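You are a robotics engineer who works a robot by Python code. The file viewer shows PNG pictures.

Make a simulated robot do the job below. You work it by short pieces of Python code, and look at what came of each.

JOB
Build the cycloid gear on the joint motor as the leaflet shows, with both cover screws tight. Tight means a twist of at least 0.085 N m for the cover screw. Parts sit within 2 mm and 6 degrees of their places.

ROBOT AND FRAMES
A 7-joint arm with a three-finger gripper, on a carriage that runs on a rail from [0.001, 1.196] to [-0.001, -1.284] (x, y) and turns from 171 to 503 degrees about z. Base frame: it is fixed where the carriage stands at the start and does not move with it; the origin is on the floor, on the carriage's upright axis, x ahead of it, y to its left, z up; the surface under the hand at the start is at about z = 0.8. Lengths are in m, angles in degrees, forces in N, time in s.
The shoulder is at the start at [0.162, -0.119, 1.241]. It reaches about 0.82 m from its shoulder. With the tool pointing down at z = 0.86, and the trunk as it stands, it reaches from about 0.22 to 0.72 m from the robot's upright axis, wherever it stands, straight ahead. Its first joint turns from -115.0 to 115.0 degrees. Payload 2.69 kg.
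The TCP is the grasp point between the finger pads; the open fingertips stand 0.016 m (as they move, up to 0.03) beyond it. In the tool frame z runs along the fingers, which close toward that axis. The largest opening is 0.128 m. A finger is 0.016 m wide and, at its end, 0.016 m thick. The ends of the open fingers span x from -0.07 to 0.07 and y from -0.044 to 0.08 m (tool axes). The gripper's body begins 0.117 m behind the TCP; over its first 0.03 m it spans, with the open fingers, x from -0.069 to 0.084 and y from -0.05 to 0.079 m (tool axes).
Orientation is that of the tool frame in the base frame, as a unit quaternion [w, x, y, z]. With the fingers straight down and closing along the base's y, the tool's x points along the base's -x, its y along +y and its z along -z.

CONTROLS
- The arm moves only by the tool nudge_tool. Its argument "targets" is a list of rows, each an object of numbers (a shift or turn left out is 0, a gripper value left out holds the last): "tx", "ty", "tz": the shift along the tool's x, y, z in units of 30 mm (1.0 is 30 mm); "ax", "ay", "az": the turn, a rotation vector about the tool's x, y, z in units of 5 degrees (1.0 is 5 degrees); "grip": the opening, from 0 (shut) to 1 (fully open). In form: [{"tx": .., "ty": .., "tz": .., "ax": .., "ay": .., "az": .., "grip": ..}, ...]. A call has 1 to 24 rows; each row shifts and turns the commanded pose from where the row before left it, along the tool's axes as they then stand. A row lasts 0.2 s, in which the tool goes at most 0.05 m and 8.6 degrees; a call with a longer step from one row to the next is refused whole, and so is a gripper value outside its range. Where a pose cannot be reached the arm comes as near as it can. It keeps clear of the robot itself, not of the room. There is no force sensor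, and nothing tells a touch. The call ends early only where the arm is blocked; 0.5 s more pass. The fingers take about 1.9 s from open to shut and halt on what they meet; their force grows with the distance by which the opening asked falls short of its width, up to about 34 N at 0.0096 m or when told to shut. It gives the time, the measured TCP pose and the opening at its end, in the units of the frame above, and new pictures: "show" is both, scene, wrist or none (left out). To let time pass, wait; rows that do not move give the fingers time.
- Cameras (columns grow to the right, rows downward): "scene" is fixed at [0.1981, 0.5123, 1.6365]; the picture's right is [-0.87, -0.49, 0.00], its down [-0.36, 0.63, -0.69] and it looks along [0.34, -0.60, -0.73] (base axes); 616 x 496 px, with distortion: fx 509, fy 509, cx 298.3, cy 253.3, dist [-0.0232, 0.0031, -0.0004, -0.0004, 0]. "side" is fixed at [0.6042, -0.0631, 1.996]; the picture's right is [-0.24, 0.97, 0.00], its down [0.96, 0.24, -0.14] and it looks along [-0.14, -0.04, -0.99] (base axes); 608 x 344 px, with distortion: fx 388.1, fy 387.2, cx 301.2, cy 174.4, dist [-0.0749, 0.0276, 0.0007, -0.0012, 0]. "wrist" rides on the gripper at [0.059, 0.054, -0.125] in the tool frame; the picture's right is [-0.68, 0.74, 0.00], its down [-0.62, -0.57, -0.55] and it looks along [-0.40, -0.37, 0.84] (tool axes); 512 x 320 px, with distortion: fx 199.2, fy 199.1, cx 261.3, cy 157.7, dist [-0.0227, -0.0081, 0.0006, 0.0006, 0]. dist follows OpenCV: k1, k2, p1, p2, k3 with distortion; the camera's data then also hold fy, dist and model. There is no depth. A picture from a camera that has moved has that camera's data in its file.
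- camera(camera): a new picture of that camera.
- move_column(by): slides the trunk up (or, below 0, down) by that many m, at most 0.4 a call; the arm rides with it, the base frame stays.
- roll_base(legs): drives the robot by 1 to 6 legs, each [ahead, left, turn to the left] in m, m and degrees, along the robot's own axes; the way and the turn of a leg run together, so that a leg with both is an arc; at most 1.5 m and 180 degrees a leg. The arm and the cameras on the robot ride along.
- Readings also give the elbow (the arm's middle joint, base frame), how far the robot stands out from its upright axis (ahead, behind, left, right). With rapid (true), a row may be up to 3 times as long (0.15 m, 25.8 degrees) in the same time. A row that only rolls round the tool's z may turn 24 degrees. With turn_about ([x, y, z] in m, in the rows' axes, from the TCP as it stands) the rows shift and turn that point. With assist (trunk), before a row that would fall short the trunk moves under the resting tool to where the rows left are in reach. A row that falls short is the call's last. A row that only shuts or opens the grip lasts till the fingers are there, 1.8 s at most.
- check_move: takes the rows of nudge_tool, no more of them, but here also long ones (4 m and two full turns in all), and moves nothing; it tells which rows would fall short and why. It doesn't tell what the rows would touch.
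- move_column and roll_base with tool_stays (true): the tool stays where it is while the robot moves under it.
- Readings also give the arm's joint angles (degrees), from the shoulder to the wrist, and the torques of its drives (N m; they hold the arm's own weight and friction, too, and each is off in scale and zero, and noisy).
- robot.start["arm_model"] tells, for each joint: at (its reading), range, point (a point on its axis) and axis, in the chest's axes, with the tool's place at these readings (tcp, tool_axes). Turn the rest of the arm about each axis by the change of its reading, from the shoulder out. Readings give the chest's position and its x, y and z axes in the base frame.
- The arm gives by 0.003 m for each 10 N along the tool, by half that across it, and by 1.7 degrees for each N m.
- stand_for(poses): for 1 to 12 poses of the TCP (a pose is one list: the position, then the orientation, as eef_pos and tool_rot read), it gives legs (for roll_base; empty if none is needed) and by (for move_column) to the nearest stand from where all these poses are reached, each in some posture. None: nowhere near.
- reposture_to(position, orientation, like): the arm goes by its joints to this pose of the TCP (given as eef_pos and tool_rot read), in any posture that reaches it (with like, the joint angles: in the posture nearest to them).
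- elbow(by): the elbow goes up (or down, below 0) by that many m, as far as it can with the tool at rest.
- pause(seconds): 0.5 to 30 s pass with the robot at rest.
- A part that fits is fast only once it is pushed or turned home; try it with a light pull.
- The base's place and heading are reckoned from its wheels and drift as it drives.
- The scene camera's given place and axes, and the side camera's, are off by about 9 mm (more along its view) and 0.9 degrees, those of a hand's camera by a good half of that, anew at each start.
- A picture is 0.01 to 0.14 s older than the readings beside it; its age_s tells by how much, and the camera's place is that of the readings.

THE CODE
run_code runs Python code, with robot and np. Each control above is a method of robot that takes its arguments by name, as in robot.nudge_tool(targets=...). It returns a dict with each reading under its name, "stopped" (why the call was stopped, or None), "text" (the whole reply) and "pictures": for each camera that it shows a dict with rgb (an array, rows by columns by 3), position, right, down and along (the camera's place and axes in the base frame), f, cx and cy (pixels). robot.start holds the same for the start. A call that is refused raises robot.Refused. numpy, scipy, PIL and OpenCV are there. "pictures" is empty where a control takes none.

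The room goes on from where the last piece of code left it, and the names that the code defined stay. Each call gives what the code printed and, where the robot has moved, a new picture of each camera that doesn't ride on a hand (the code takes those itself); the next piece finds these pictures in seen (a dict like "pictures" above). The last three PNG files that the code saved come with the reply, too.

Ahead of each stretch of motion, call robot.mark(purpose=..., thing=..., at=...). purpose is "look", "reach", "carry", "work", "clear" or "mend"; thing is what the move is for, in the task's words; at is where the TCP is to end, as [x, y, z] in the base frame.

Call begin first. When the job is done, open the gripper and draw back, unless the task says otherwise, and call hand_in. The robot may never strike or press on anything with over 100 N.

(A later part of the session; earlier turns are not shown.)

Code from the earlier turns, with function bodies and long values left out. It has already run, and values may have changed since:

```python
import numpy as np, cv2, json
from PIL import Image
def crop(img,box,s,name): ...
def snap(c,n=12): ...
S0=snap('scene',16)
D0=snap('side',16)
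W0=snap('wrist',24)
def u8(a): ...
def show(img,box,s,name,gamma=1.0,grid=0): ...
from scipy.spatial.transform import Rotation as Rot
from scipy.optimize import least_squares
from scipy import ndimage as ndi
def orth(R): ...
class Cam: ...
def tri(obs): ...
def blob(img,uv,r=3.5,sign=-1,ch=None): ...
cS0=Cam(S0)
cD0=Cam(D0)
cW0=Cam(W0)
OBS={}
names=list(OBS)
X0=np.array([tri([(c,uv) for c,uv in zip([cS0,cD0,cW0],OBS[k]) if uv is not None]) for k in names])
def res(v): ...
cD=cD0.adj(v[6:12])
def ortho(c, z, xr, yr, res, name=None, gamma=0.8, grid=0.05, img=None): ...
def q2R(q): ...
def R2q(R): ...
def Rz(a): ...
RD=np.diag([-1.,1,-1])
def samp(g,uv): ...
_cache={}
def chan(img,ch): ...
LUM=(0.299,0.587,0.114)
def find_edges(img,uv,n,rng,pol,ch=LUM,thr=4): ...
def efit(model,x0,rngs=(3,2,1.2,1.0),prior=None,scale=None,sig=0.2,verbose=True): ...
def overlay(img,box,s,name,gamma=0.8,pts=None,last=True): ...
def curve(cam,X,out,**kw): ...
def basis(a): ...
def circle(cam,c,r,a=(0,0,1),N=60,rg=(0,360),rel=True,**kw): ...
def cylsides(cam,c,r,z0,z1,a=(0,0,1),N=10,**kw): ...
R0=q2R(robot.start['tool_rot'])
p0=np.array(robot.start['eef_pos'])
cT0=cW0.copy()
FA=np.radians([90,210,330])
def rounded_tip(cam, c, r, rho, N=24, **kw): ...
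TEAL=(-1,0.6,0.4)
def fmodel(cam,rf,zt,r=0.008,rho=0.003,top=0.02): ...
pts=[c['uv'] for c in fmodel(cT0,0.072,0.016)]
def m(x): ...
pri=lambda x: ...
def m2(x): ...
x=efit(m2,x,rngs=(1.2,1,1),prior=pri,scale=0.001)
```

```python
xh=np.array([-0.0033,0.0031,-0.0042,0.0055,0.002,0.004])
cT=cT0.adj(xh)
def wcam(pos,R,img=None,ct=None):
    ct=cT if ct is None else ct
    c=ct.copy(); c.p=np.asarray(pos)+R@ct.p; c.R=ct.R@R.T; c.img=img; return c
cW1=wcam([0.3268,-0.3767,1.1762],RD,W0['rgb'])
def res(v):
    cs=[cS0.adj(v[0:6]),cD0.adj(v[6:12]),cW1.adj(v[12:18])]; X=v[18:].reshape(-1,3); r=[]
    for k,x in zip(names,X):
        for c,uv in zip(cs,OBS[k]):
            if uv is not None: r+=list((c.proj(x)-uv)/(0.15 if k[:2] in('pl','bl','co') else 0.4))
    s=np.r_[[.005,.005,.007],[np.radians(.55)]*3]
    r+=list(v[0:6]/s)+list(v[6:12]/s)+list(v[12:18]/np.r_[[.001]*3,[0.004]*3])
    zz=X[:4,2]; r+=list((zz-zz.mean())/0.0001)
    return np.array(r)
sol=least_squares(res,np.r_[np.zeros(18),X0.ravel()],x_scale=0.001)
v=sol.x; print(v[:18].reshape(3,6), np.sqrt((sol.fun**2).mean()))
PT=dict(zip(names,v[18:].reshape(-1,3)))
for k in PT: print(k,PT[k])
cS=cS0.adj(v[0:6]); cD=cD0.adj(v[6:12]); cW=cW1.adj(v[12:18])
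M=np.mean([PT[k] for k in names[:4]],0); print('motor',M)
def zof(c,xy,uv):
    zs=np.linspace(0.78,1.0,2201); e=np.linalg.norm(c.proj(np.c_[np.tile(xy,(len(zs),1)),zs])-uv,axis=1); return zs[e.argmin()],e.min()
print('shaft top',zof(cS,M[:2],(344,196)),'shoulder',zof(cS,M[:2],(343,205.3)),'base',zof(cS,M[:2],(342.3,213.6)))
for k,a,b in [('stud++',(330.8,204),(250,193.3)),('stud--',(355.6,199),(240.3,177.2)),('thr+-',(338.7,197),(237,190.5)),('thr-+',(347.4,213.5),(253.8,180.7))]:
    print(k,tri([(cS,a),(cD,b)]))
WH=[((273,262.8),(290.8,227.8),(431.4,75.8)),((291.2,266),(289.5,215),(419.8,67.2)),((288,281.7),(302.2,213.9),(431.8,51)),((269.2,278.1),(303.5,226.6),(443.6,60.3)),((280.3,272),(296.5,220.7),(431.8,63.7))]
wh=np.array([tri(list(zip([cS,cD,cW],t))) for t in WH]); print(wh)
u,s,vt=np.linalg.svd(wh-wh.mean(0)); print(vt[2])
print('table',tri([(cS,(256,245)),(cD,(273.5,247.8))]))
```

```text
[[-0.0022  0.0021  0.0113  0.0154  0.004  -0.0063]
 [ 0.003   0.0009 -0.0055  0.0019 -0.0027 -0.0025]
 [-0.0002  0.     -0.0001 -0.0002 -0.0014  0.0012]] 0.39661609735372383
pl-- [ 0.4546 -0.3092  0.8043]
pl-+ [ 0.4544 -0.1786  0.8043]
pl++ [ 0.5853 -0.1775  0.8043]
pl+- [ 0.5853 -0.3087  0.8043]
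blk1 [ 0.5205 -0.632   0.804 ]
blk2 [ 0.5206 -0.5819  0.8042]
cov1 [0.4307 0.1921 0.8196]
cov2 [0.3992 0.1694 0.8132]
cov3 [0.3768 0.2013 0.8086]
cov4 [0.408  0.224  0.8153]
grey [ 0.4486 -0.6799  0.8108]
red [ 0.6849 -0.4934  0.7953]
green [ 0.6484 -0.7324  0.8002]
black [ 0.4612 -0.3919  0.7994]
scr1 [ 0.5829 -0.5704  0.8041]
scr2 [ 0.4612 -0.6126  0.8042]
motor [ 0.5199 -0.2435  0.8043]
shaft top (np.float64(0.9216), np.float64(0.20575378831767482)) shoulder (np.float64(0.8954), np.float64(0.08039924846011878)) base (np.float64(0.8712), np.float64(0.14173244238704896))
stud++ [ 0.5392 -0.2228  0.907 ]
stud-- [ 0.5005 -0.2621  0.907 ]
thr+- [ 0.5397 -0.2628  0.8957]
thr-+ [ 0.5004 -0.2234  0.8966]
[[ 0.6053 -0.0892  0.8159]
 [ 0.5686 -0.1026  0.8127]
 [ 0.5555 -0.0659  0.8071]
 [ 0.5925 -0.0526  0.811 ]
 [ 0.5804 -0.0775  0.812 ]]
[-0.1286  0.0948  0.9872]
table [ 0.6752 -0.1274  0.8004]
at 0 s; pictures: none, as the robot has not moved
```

```python
from scipy.spatial.transform import Slerp
ST=dict(p=np.array([0.3268,-0.3767,1.1762]),R=RD.copy(),g=1.0,off=np.zeros(3))
LOG=[]; VIEWS={}
def RY(yaw,n=None):
    R=Rz(yaw)@RD
    if n is not None:
        n=np.asarray(n,float)/np.linalg.norm(n); ax=np.cross([0,0,1.],n); s=np.linalg.norm(ax)
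        if s>1e-9: R=Rot.from_rotvec(ax/s*np.arcsin(s)).as_matrix()@R
    return R
def yawof(R):
    A=R@RD.T; return np.degrees(np.arctan2(A[1,0]-A[0,1],A[0,0]+A[1,1]))
def plan(wps,v=0.042,w=7.8,blend=0.04,nmin=2,ease=2.0,start=None):
    """wps: list of (pos,R or None,grip or None). rounded corners, eased ends. gives poses per row"""
    s0=ST if start is None else start
    P=[s0['p']]; Rs=[s0['R']]; G=[s0['g']]
    for p,R,g in wps:
        P.append(np.array(p,float)); Rs.append(Rs[-1] if R is None else R); G.append(G[-1] if g is None else g)
    P=np.array(P); n=len(P)-1; sl=Slerp(np.arange(n+1),Rot.from_matrix(np.array(Rs)))
    u=np.linspace(0,n,400*n+1); X=np.stack([np.interp(u,np.arange(n+1),P[:,i]) for i in range(3)],1)
    L=np.linalg.norm(np.diff(P,axis=0),axis=1)
    for i in range(1,n):
        if L[i-1]<1e-6 or L[i]<1e-6: continue
        b=blend[i-1] if isinstance(blend,(list,tuple)) else blend
        fa=min(b/L[i-1],0.5); fb=min(b/L[i],0.5)
        if b<=0: continue
        m=(u>=i-fa)&(u<=i+fb); t=np.where(u[m]<i,0.5*(u[m]-i+fa)/fa,0.5+0.5*(u[m]-i)/fb)[:,None]
        A=P[i]+(P[i-1]-P[i])*fa; B=P[i]+(P[i+1]-P[i])*fb
        X[m]=(1-t)**2*A+2*t*(1-t)*P[i]+t*t*B
    RR=sl(u); gg=np.interp(u,np.arange(n+1),G)
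    vs=np.array(v if isinstance(v,(list,tuple)) else [v]*n)[np.minimum(u[1:]-1e-9,n-1e-9).astype(int)]
    c=np.maximum.reduce([np.linalg.norm(np.diff(X,axis=0),axis=1)/vs,np.degrees((RR[:-1].inv()*RR[1:]).magnitude())/w,np.abs(np.diff(gg))/0.1])+1e-9
    c=np.r_[0,np.cumsum(c)]; C=c[-1]
    N=max(nmin,int(np.ceil(C+ease)))
    k=np.arange(N)+0.5; wt=np.minimum(1,np.minimum(k,N-k)/max(ease,0.5)); s=np.cumsum(wt)/wt.sum()*C
    uu=np.clip(np.interp(s,c,u),0,n); uu[-1]=n
    return [(np.array([np.interp(a,u,X[:,i]) for i in range(3)]),sl(a).as_matrix(),float(np.interp(a,u,gg))) for a in uu]
def torows(poses,start=None):
    s0=ST if start is None else start
    p,R=s0['p'],s0['R']; rows=[]
    for q,Q,g in poses:
        t=R.T@(q-p)/0.03; a=np.degrees(Rot.from_matrix(R.T@Q).as_rotvec())/5
        rows.append(dict(tx=float(t[0]),ty=float(t[1]),tz=float(t[2]),ax=float(a[0]),ay=float(a[1]),az=float(a[2]),grip=float(np.clip(g,0,1)))); p,R=q,Q
    return rows
def report(r):
    R=q2R(r['tool_rot']); e=np.degrees(Rot.from_matrix(R@ST['R'].T).as_rotvec())
    print('t %.1f'%r['time_s'],'cmd',ST['p'],'yaw %.1f'%yawof(ST['R']),'err mm',np.round((np.array(r['eef_pos'])-ST['p'])*1000,1),'deg',np.round(e,2),'gap',r['finger_gap'],'stopped',r['stopped'])
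    print('   q',r['joint angles'],'tq',r['joint torques'])
def run(poses,check=True,quiet=False,**kw):
    for i in range(0,len(poses),24):
        ch=poses[i:i+24]; rows=torows(ch)
        r=robot.nudge_tool(targets=rows,**kw)
        ST['p'],ST['R'],ST['g']=ch[-1][0].copy(),ch[-1][1].copy(),ch[-1][2]; ST['r']=r
        LOG.append((ST['p'].copy(),ST['R'].copy(),ST['g'],r))
        if r['stopped']:
            print('STOPPED',r['text']); report(r); raise RuntimeError('stopped')
    if not quiet: report(r)
    return r
def chk(poses,start=None):
    step=int(np.ceil(len(poses)/24)); ps=poses[step-1::step] if step>1 else poses
    if ps[-1] is not poses[-1]: ps=ps[:23]+[poses[-1]]
    r=robot.check_move(targets=torows(ps,start)); return r
def go(wps,**kw):
    return run(plan(wps,**kw))
def look(name,n=16):
    p=snap('wrist',n); VIEWS[name]=dict(img=p['rgb'],p=ST['p'].copy(),R=ST['R'].copy(),g=ST['g'],r=ST.get('r'),given=Cam(p)); return VIEWS[name]
VIEWS['start']=dict(img=W0['rgb'],p=ST['p'].copy(),R=ST['R'].copy(),g=1.0,r=robot.start,given=cW0)
ps=plan([([0.50,-0.262,0.99],RY(-14),0.9),([0.52,-0.243,0.958],RY(-18),0.86)])
print(len(ps)); print(chk(ps)['text'])
robot.mark(purpose='reach',thing='white cycloid disc lying on the brass cam',at=[0.58,-0.078,0.83])
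run(ps)
V=look('m1',24)
show(V['img'],(0,0,512,320),3,'a.png',0.8,20)
show(V['img'],(220,70,340,170),12,'b.png',0.7,10);
```

```text
10
every row is in reach
t 2.9 cmd [ 0.52  -0.243  0.958] yaw -18.0 err mm [0.3 0.6 1.1] deg [ 0.32 -0.17  0.17] gap 0.1096 stopped None
   q [22.0, 8.6, 46.4, 107.9, -7.0, 29.8, -20.9] tq [0.7, -0.49, -18.74, -2.25, -0.04, -0.05, -0.08]
at 3 s; pictures: scene, side, a.png, b.png
```

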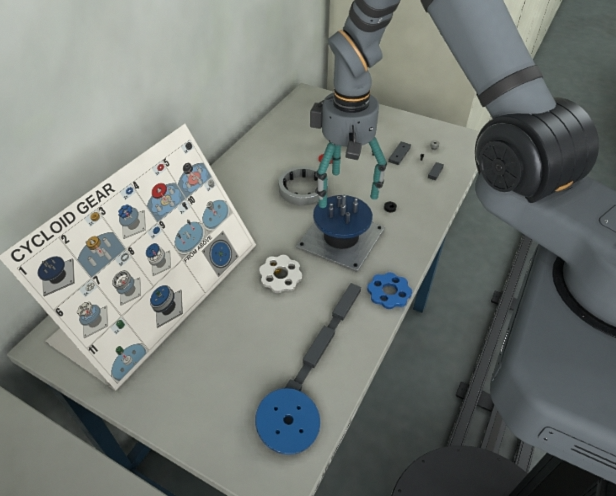

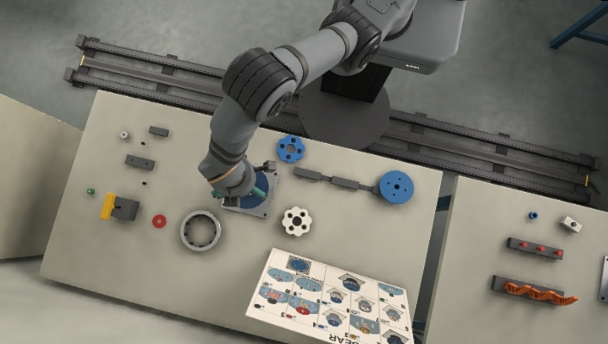

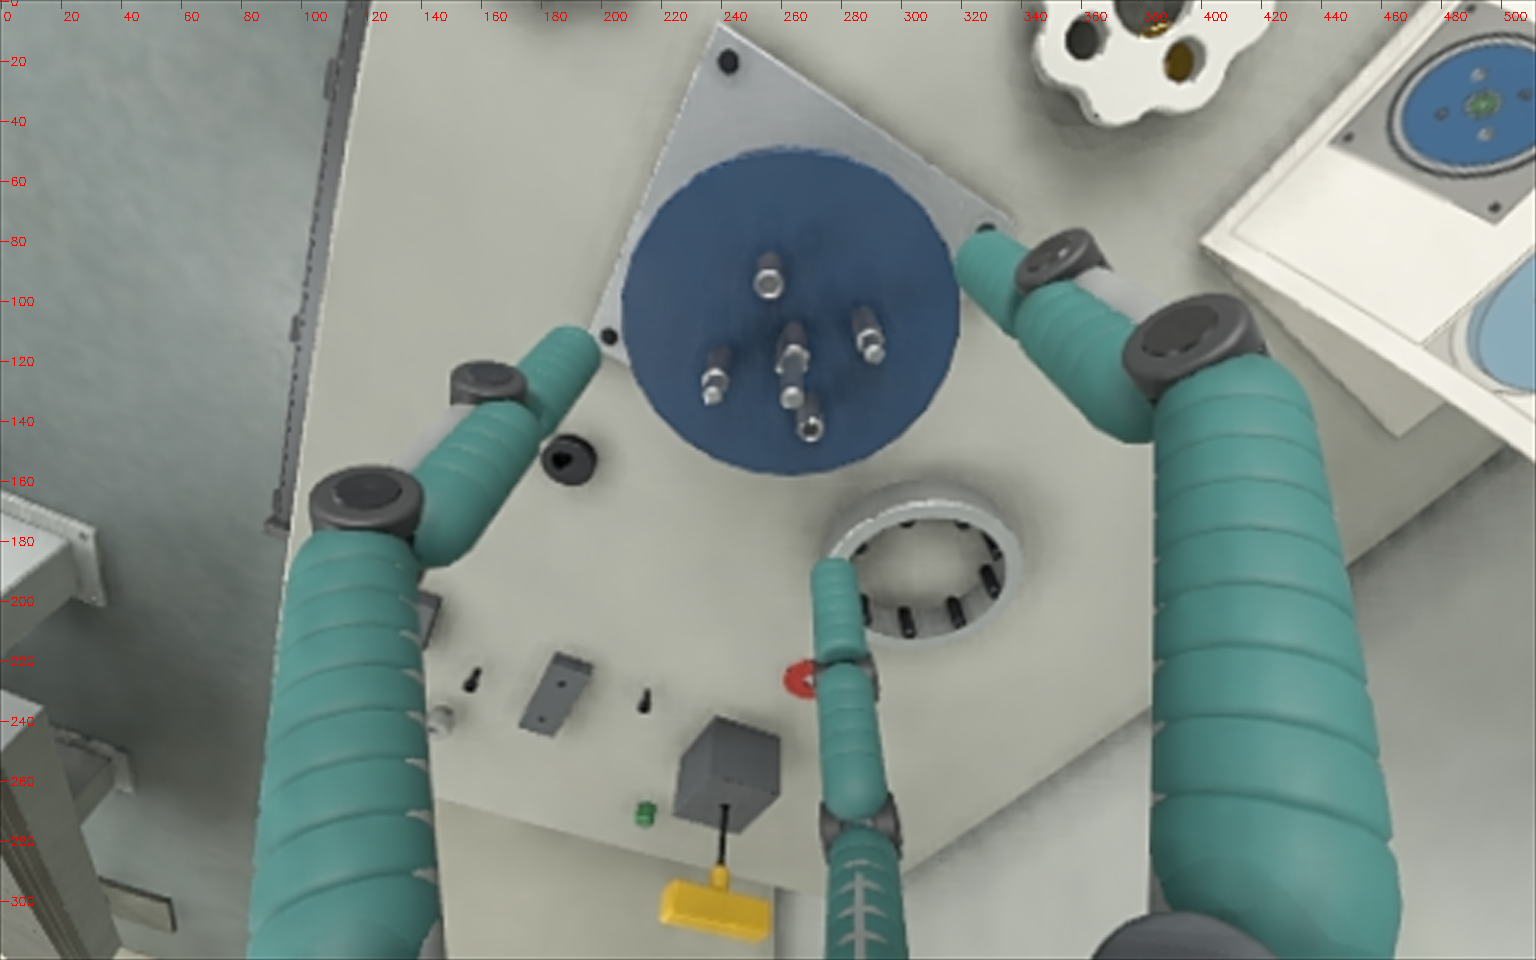

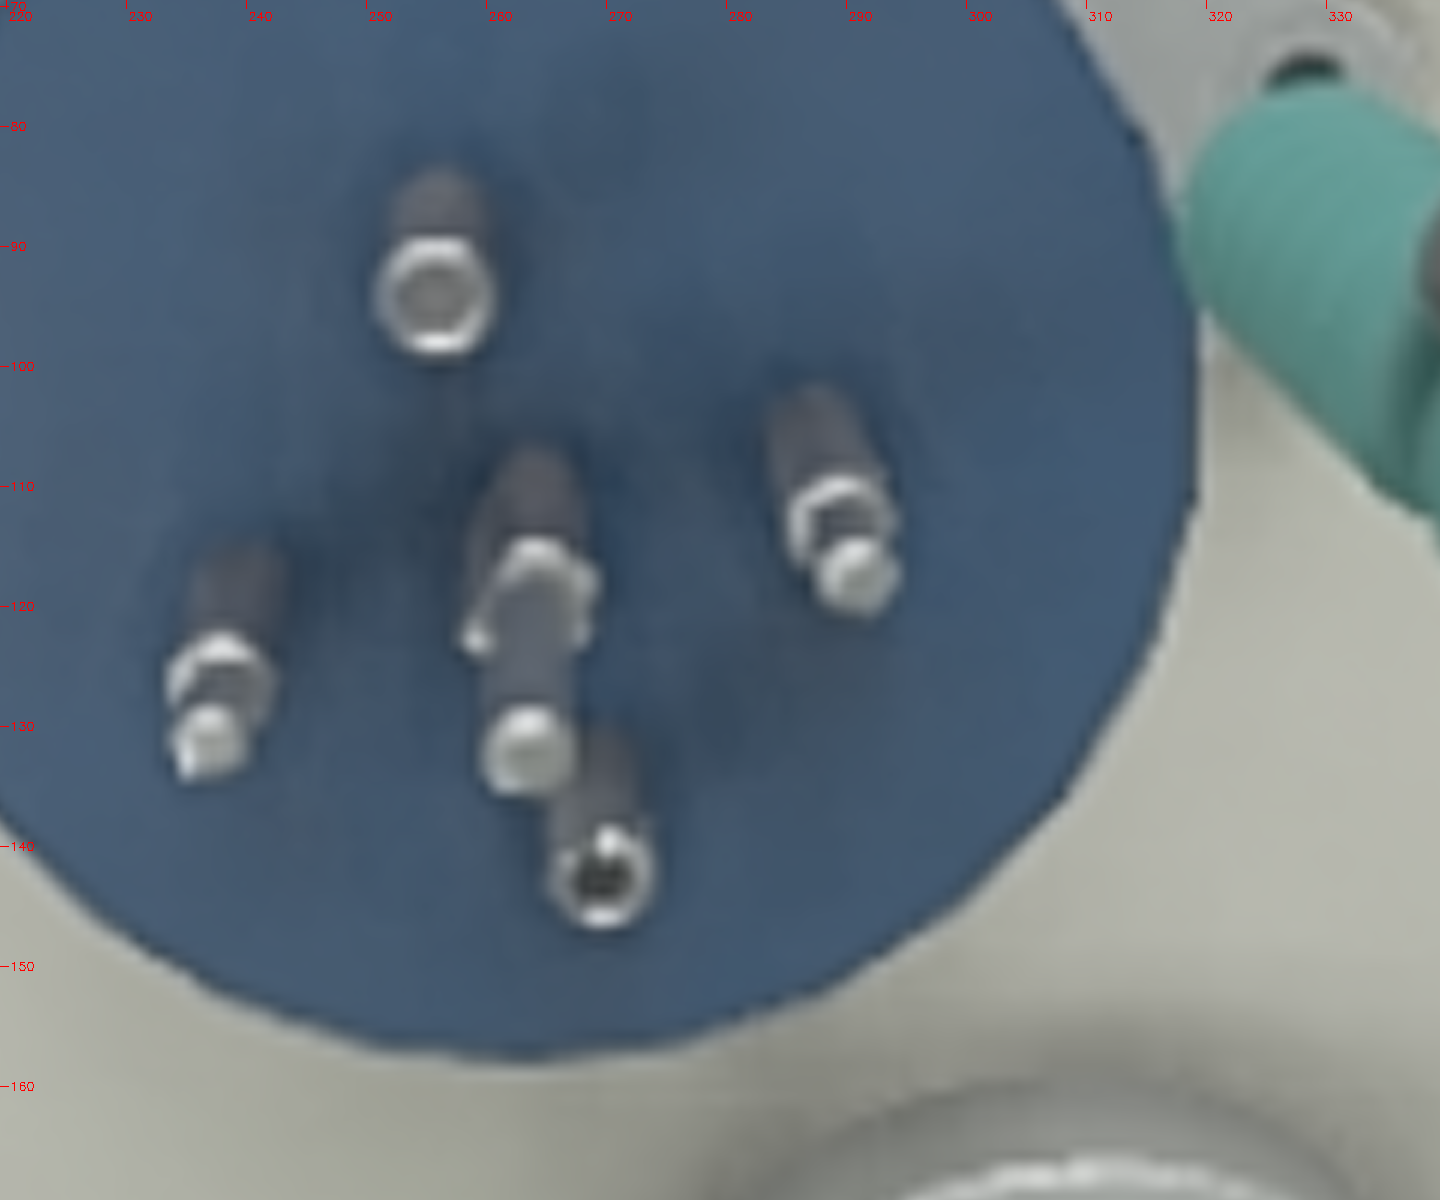

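```python
c=wcam(V['p'],V['R'],V['img'])
print(V['given'].p-(V['p']+V['R']@np.array([.059,.054,-.125])))
ortho(c,0.896,(0.48,0.56),(-0.283,-0.203),0.00007,'a.png',0.7,0.01)
ortho(c,0.802,(0.435,0.485),(-0.417,-0.367),0.00005,'b.png',0.45,0.01)
show(V['img'],(390,0,512,150),9,'c.png',1.0,10);
```

```text
[-0.0005 -0.0014  0.0011]
at 3 s; pictures: a.png, b.png, c.png
```

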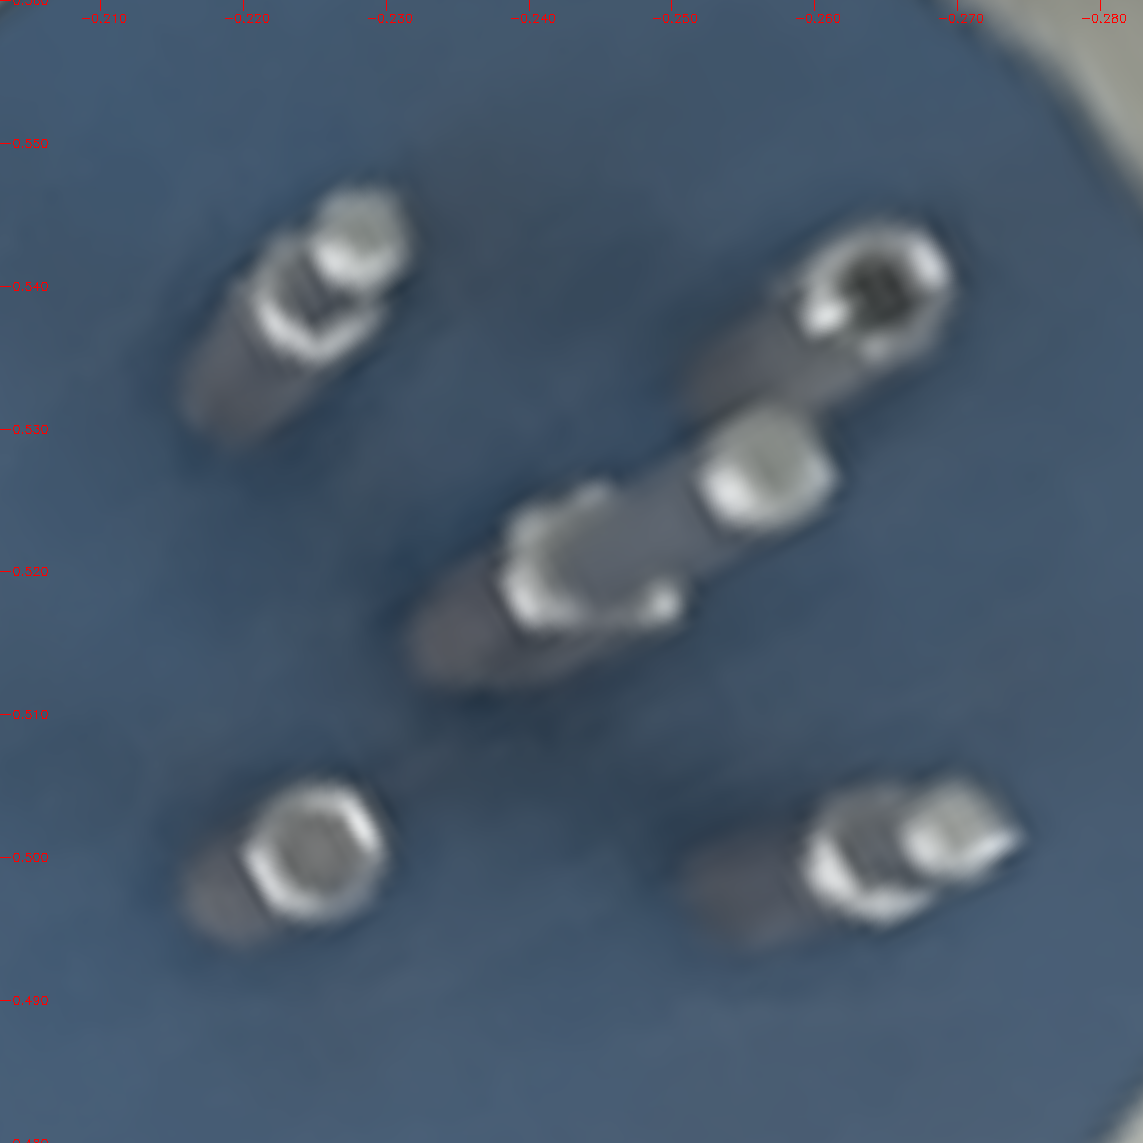

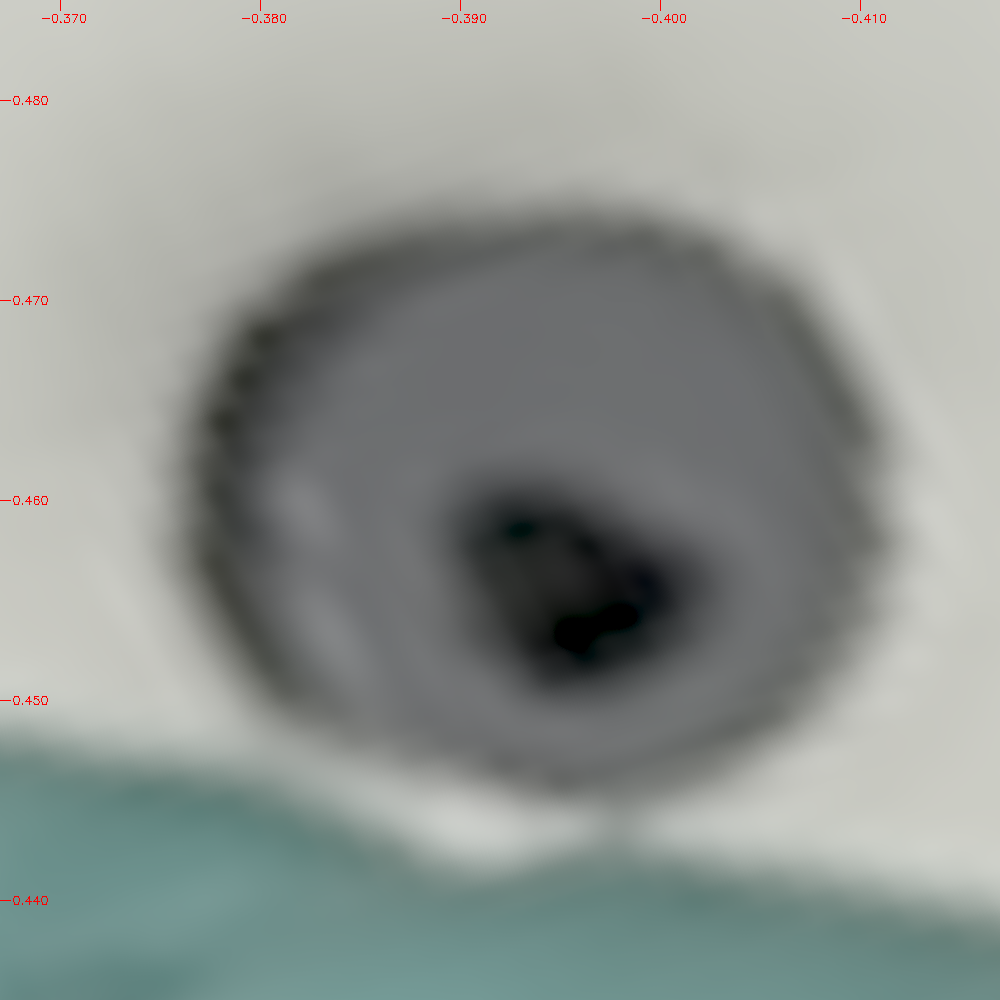

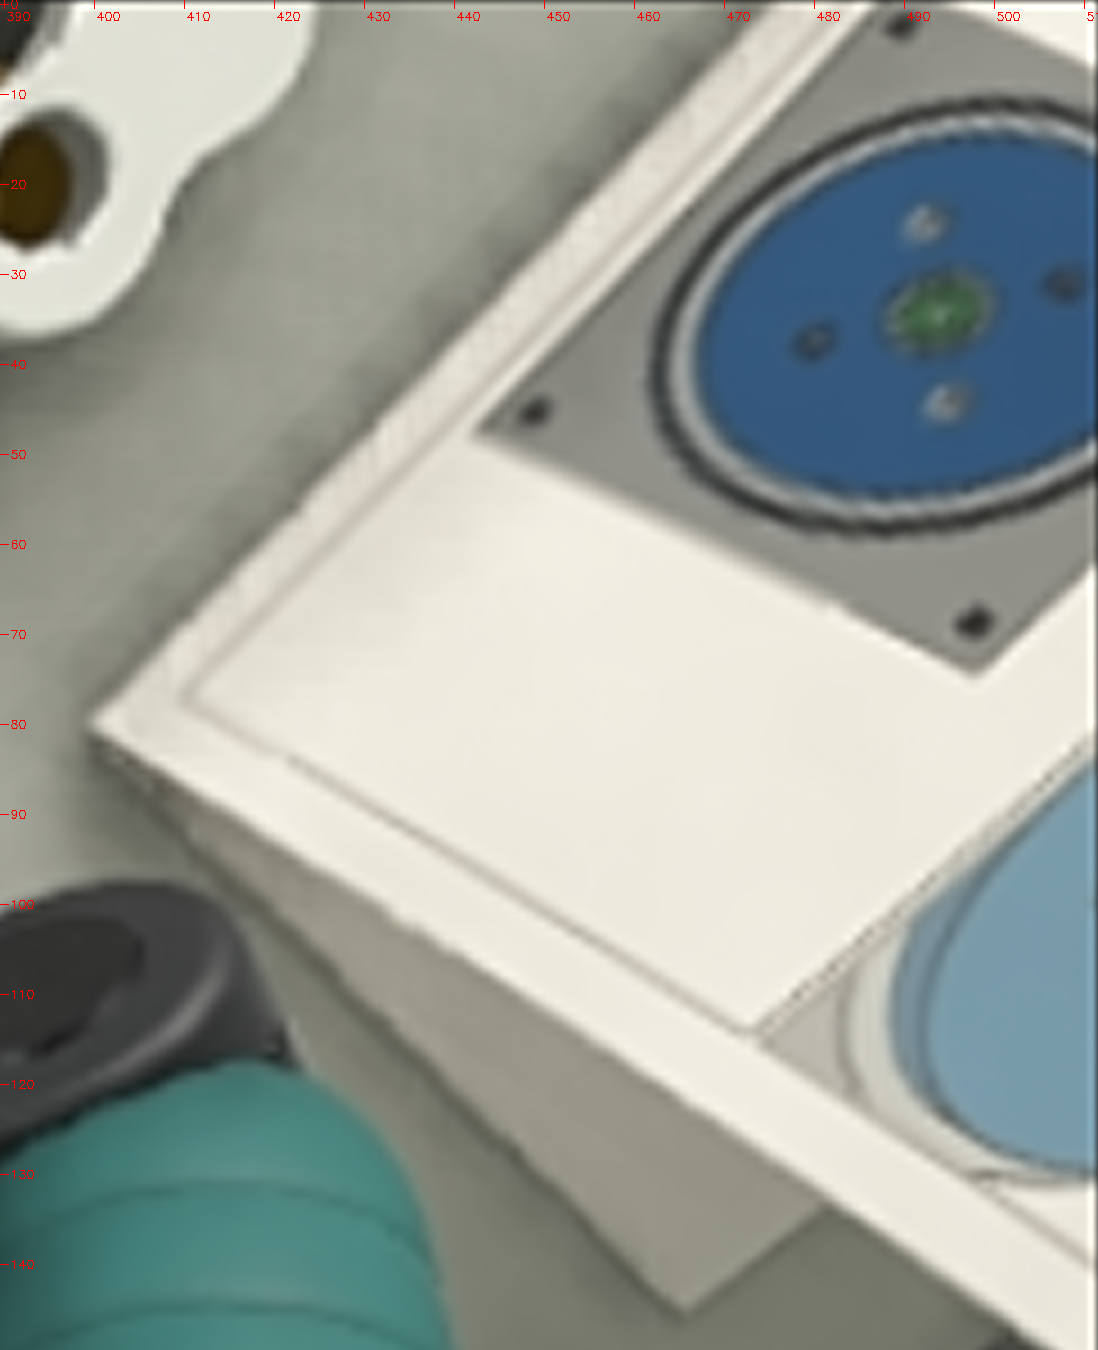

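```python
SC={'m1':snap('scene',8)}
nW=np.array([-0.1286,0.0948,0.9872]); cWd=np.array([0.5804,-0.0775,0.812])
pre=cWd+nW*0.05
ps=plan([([0.555,-0.10,0.95],RY(-18,nW*0.7+np.array([0,0,0.3])),None),(pre,RY(-18,nW),0.86)],blend=0.06)
print(len(ps),chk(ps)['text'])
run(ps)
V=look('w1',24); SC['w1']=snap('scene',8)
show(V['img'],(0,0,512,320),3,'a.png',0.9,20)
show(V['img'],(190,60,350,200),9,'b.png',1.0,10);
```

```text
8 every row is in reach
t 5.0 cmd [ 0.574  -0.0728  0.8614] yaw -18.0 err mm [0.2 0.8 1.1] deg [0.1  0.01 0.12] gap 0.1096 stopped None
   q [-25.7, 44.4, 63.1, 104.9, -40.6, 4.9, 37.1] tq [0.86, -0.22, -19.91, -2.03, -0.11, -0.11, -0.01]
at 5 s; pictures: scene, side, a.png, b.png
```

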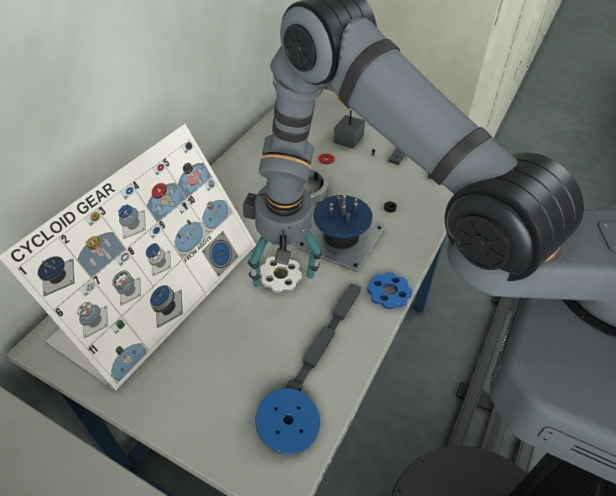

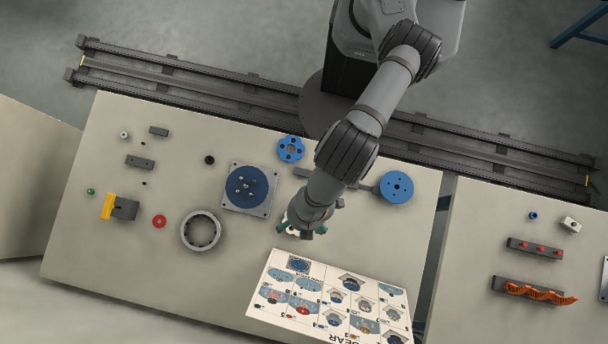

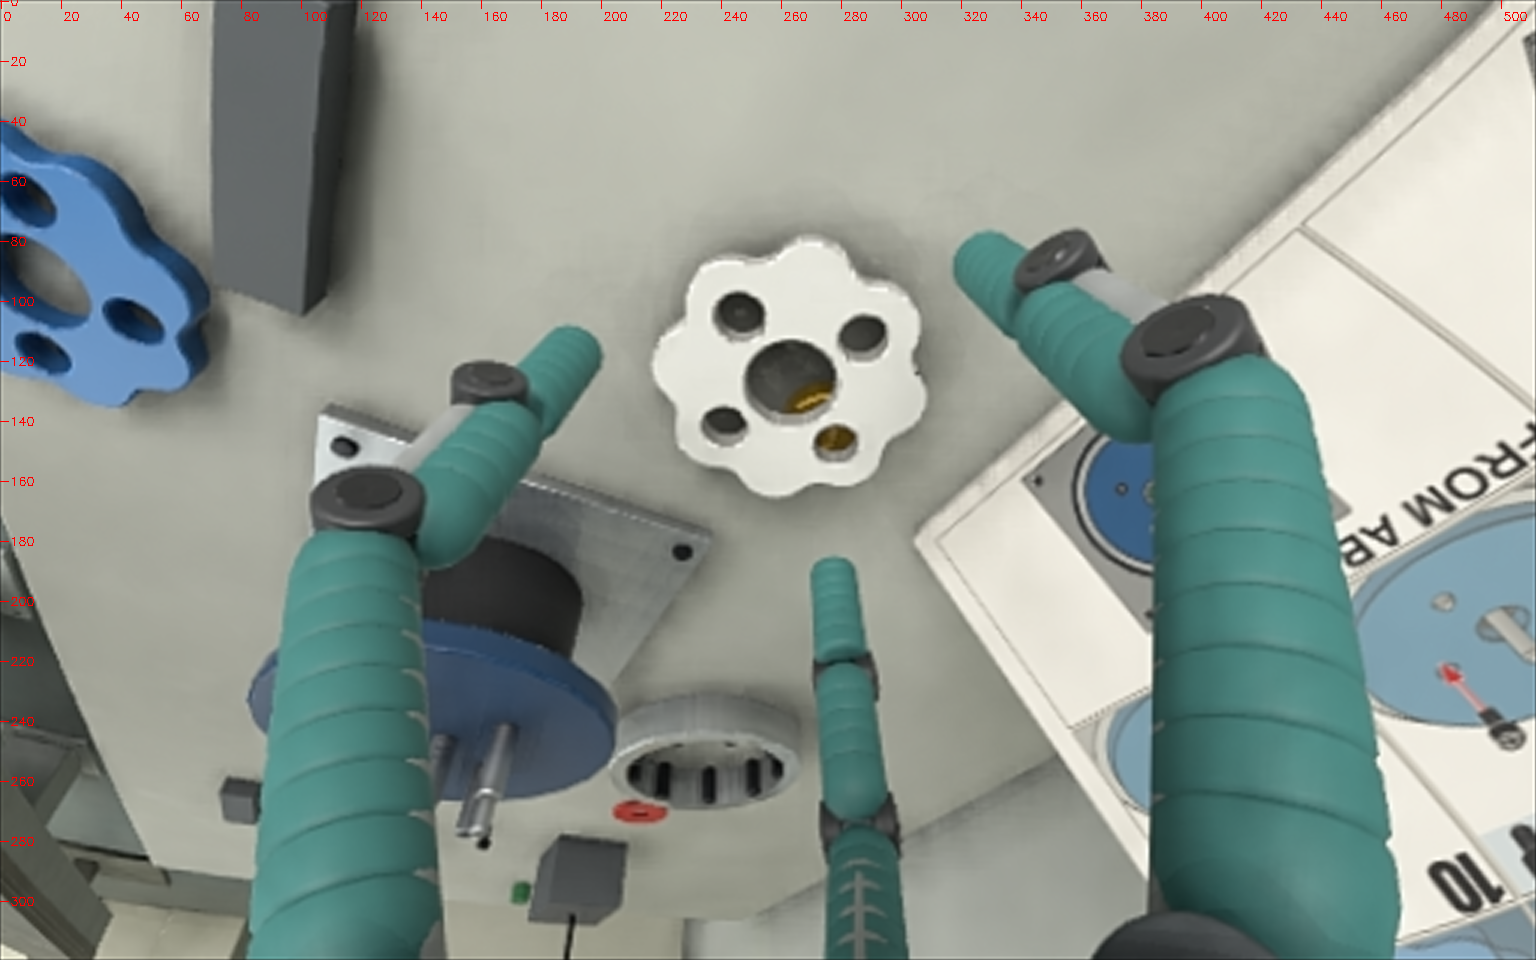

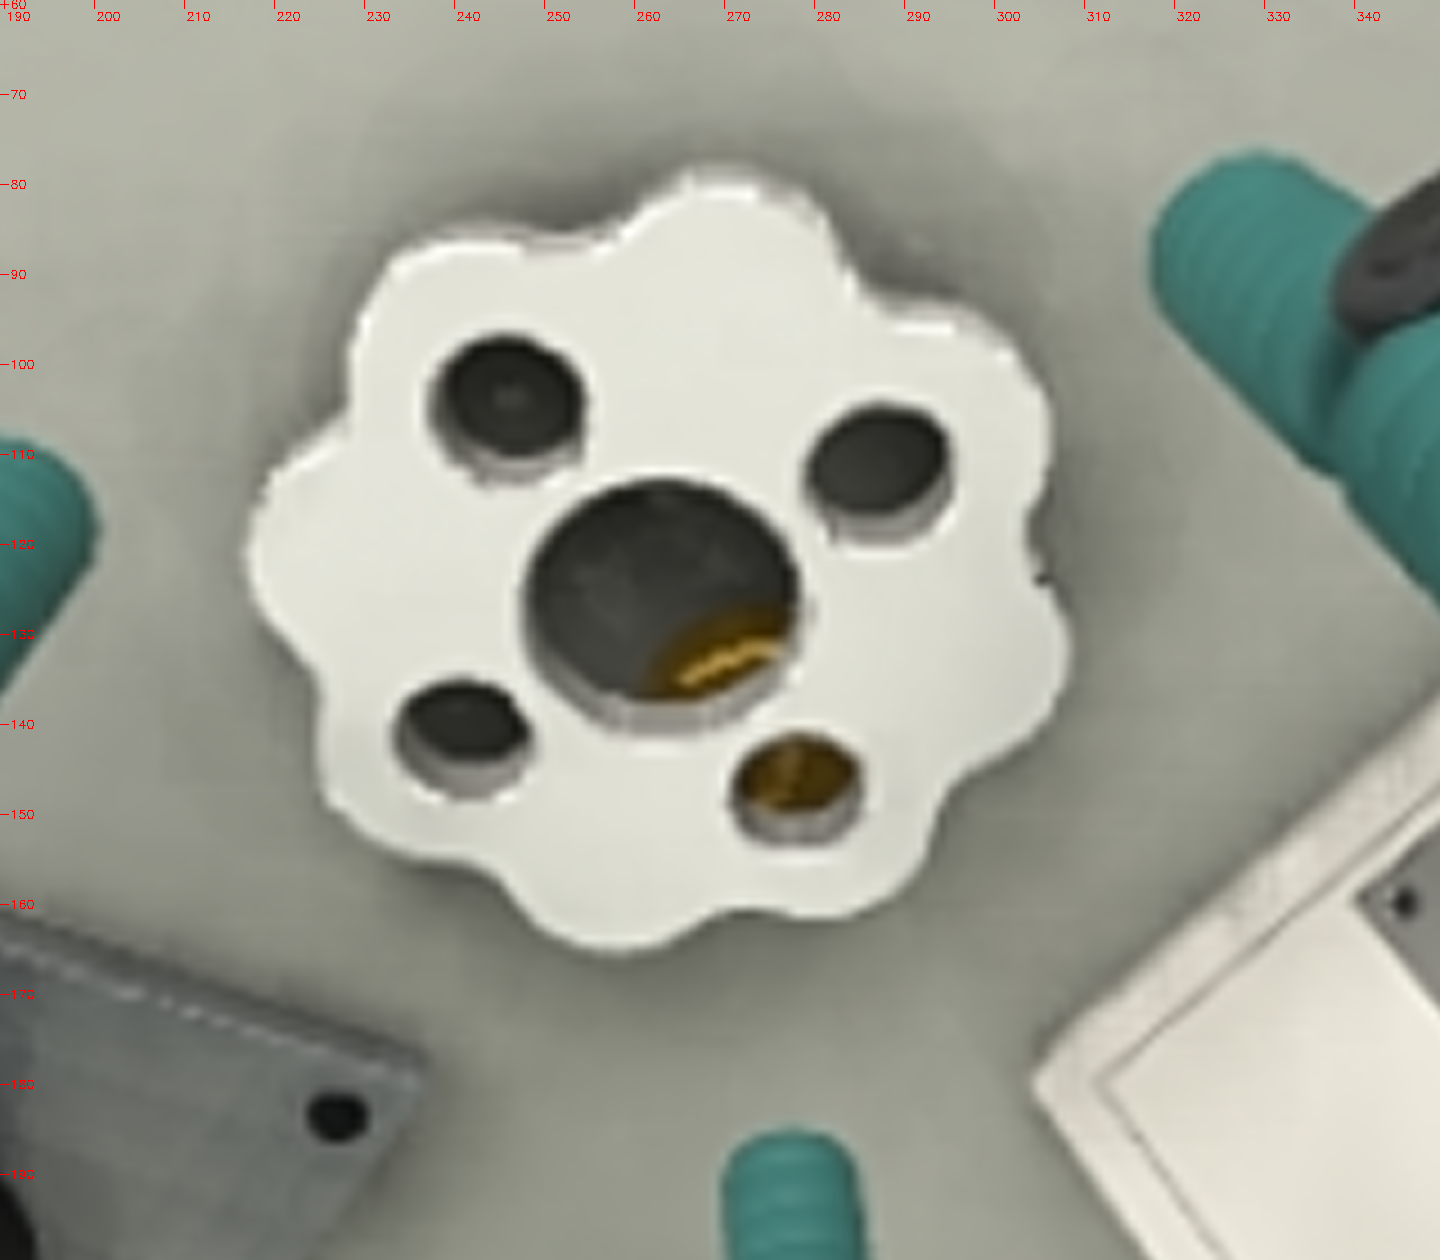

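```python
FP=dict(L=0.07,r0=0.03,zmax=0.03)
def ztip(gap):
    d=gap/2+0.008-FP['r0']; return FP['zmax']-(FP['L']-np.sqrt(FP['L']**2-d*d))
def fcaps(gap):
    rf=gap/2+0.008; zt=ztip(gap); C=[]
    for a in FA:
        e=np.array([np.cos(a),np.sin(a),0]); t=np.array([-e[1],e[0],0]); Z=np.array([0,0,1.])
        C.append((rf*e+(zt-0.005)*Z,rf*e+(zt-0.036)*Z,0.0088))
        C.append((rf*e+(zt-0.036)*Z,rf*e+(zt-0.076)*Z,0.0095))
        C.append(((rf+0.008)*e+(zt-0.036)*Z,(rf+0.008)*e+(zt-0.076)*Z,0.006))
        for z in (0.037,0.078): C.append(((rf+0.008)*e+(zt-z)*Z-0.006*t,(rf+0.008)*e+(zt-z)*Z+0.006*t,0.0085))
        C.append(((rf+0.003)*e+(zt-0.078)*Z,(FP['r0']+0.003)*e+(FP['zmax']-0.078-FP['L'])*Z,0.0115))
    return C
def occl(o,X,caps,margin=0.0):
    """True where the sight line from o to X passes through a capsule"""
    D=X-o; out=np.zeros(len(X),bool)
    for A,B,r in caps:
        u=B-A; w=o-A
        a=(D*D).sum(1); b=D@u; c=u@u+1e-12; d=D@w; e=u@w
        t=np.clip((a*e-b*d)/(a*c-b*b+1e-15),0,1); s=np.clip((b*t-d)/a,0,1); t=np.clip((b*s+e)/c,0,1)
        out|=np.linalg.norm(o+s[:,None]*D-A-t[:,None]*u,axis=1)<r+margin
    return out
def fmask(V,X,margin=0.001,ct=None):
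    ct=cT if ct is None else ct
    return ~occl(ct.p,(X-V['p'])@V['R'],fcaps(V['r']['finger_gap']),margin)
ys,xs=np.mgrid[0:320,0:512]; rays=cT.ray(np.stack([xs,ys],-1).reshape(-1,2).astype(float))
mk=occl(cT.p,cT.p+rays*0.5,fcaps(0.1096)).reshape(320,512)
im=V['img'].copy(); e=mk^ndi.binary_erosion(mk); im[e]=[255,0,255]
show(im,(0,0,512,320),3,'a.png',0.9,20)
AM=robot.start['arm_model']
def fk(q,chest=(0,0,1.26),full=False):
    R=np.eye(3); t=np.zeros(3); pts=[]
    for qi,q0,p,a in zip(q,AM['at'],AM['point'],AM['axis']):
        p=np.array(p); a=np.array(a)/np.linalg.norm(a); pts.append(R@p+t+chest)
        Ri=Rot.from_rotvec(a*np.radians(qi-q0)).as_matrix(); t=R@(p-Ri@p)+t; R=R@Ri
    o=(R@np.array(AM['tcp'])+t+chest,R@orth(np.array(AM['tool_axes']).T))
    return o+(pts,) if full else o
RNG=np.array(AM['range'])
def ik(p,R,q0,chest=(0,0,1.26),wq=1e-4):
    def f(q):
        a,b=fk(q,chest); return np.r_[(a-p)*1000,np.degrees(Rot.from_matrix(b@R.T).as_rotvec())*5,wq*100*(q-q0),0.003*q[1]]
    s=least_squares(f,np.clip(q0,RNG[:,0]+1,RNG[:,1]-1),bounds=(RNG[:,0],RNG[:,1])); return np.round(s.x,1),round(float(np.abs(s.fun[:6]).max()),2)
for p,R,g,r in LOG: print(fk(r['joint angles'],np.array(r['chest position']))[0]-p,r['chest position'],r['robot x, y, heading'])
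q=np.array([22.0, 8.6, 46.4, 107.9, -7.0, 29.8, -20.9])
for h in (1.26,1.16,1.11,1.06):
    print(h)
    for p in ([0.52,-0.243,0.93],[0.61,-0.095,0.825],[0.52,-0.02,0.825],[0.365,-0.15,0.825]): print('  ',p,ik(np.array(p),RY(0),q,(0,0,h)))
```

```text
[ 0.0014 -0.0004 -0.0001] [0.0012, -0.0, 1.2601] [-0.0013, -0.0004, -0.4]
[0.001  0.0011 0.0001] [0.0015, -0.0, 1.2601] [-0.0013, -0.0004, -0.4]
1.26
   [0.52, -0.243, 0.93] (array([ 24.2,   5.2,  50.9, 107.5,  -6.3,  25. , -35.7]), 0.0)
   [0.61, -0.095, 0.825] (array([  9.4,   0.6,  73. ,  86. ,  -6.1,  24.2, -16.1]), 0.0)
   [0.52, -0.02, 0.825] (array([  1.3,   1.8,  67.1, 115.3,   0.8,  -2.8,  -2.4]), 0.0)
   [0.365, -0.15, 0.825] (array([ 16.4,  17.9,  71. , 141.6,   9.7, -37.8, -24.6]), 0.0)
1.16
   [0.52, -0.243, 0.93] (array([ 25. ,   4.1,  35.2, 107.5, -11.2,  43.3, -40.3]), 0.0)
   [0.61, -0.095, 0.825] (array([  9.6,   0.3,  55.9,  95.1,  -8.6,  33.6, -18.5]), 0.0)
   [0.52, -0.02, 0.825] (array([  1.9,   0.9,  47. , 124.5,  -2.5,   9.9,  -5.3]), 0.0)
   [0.365, -0.15, 0.825] (array([-22.2,  74.9,  45. , 135. , -19.4,  -0. , -33.3]), 0.01)
1.11
   [0.52, -0.243, 0.93] (array([ 25.4,   3.5,  28.9, 104.4, -14.4,  54.5, -43.3]), 0.0)
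   [0.61, -0.095, 0.825] (array([  9.8,  -0. ,  48.3,  96.4, -10.6,  41. , -20.4]), 0.0)
   [0.52, -0.02, 0.825] (array([  2.3,   0.2,  37.2, 125.8,  -5. ,  19.7,  -7.5]), 0.0)
   [0.365, -0.15, 0.825] (array([ -5.1,  52.9,  31.4, 147. ,  -0.7,   1.9, -48.1]), 0.02)
1.06
   [0.52, -0.243, 0.93] (array([ 25.9,   2.7,  24. ,  99.1, -18.2,  66.7, -46.9]), 0.0)
   [0.61, -0.095, 0.825] (array([ 10.1,  -0.4,  41.5,  95.6, -13.1,  50. , -22.8]), 0.0)
   [0.52, -0.02, 0.825] (array([  2.8,  -0.5,  28.1, 124.9,  -8. ,  31.3, -10.3]), 0.0)
   [0.365, -0.15, 0.825] (array([ -3. ,  49.8,  18.3, 147. ,  -4.3,  17. , -51.1]), 0.01)
at 5 s; pictures: a.png
```

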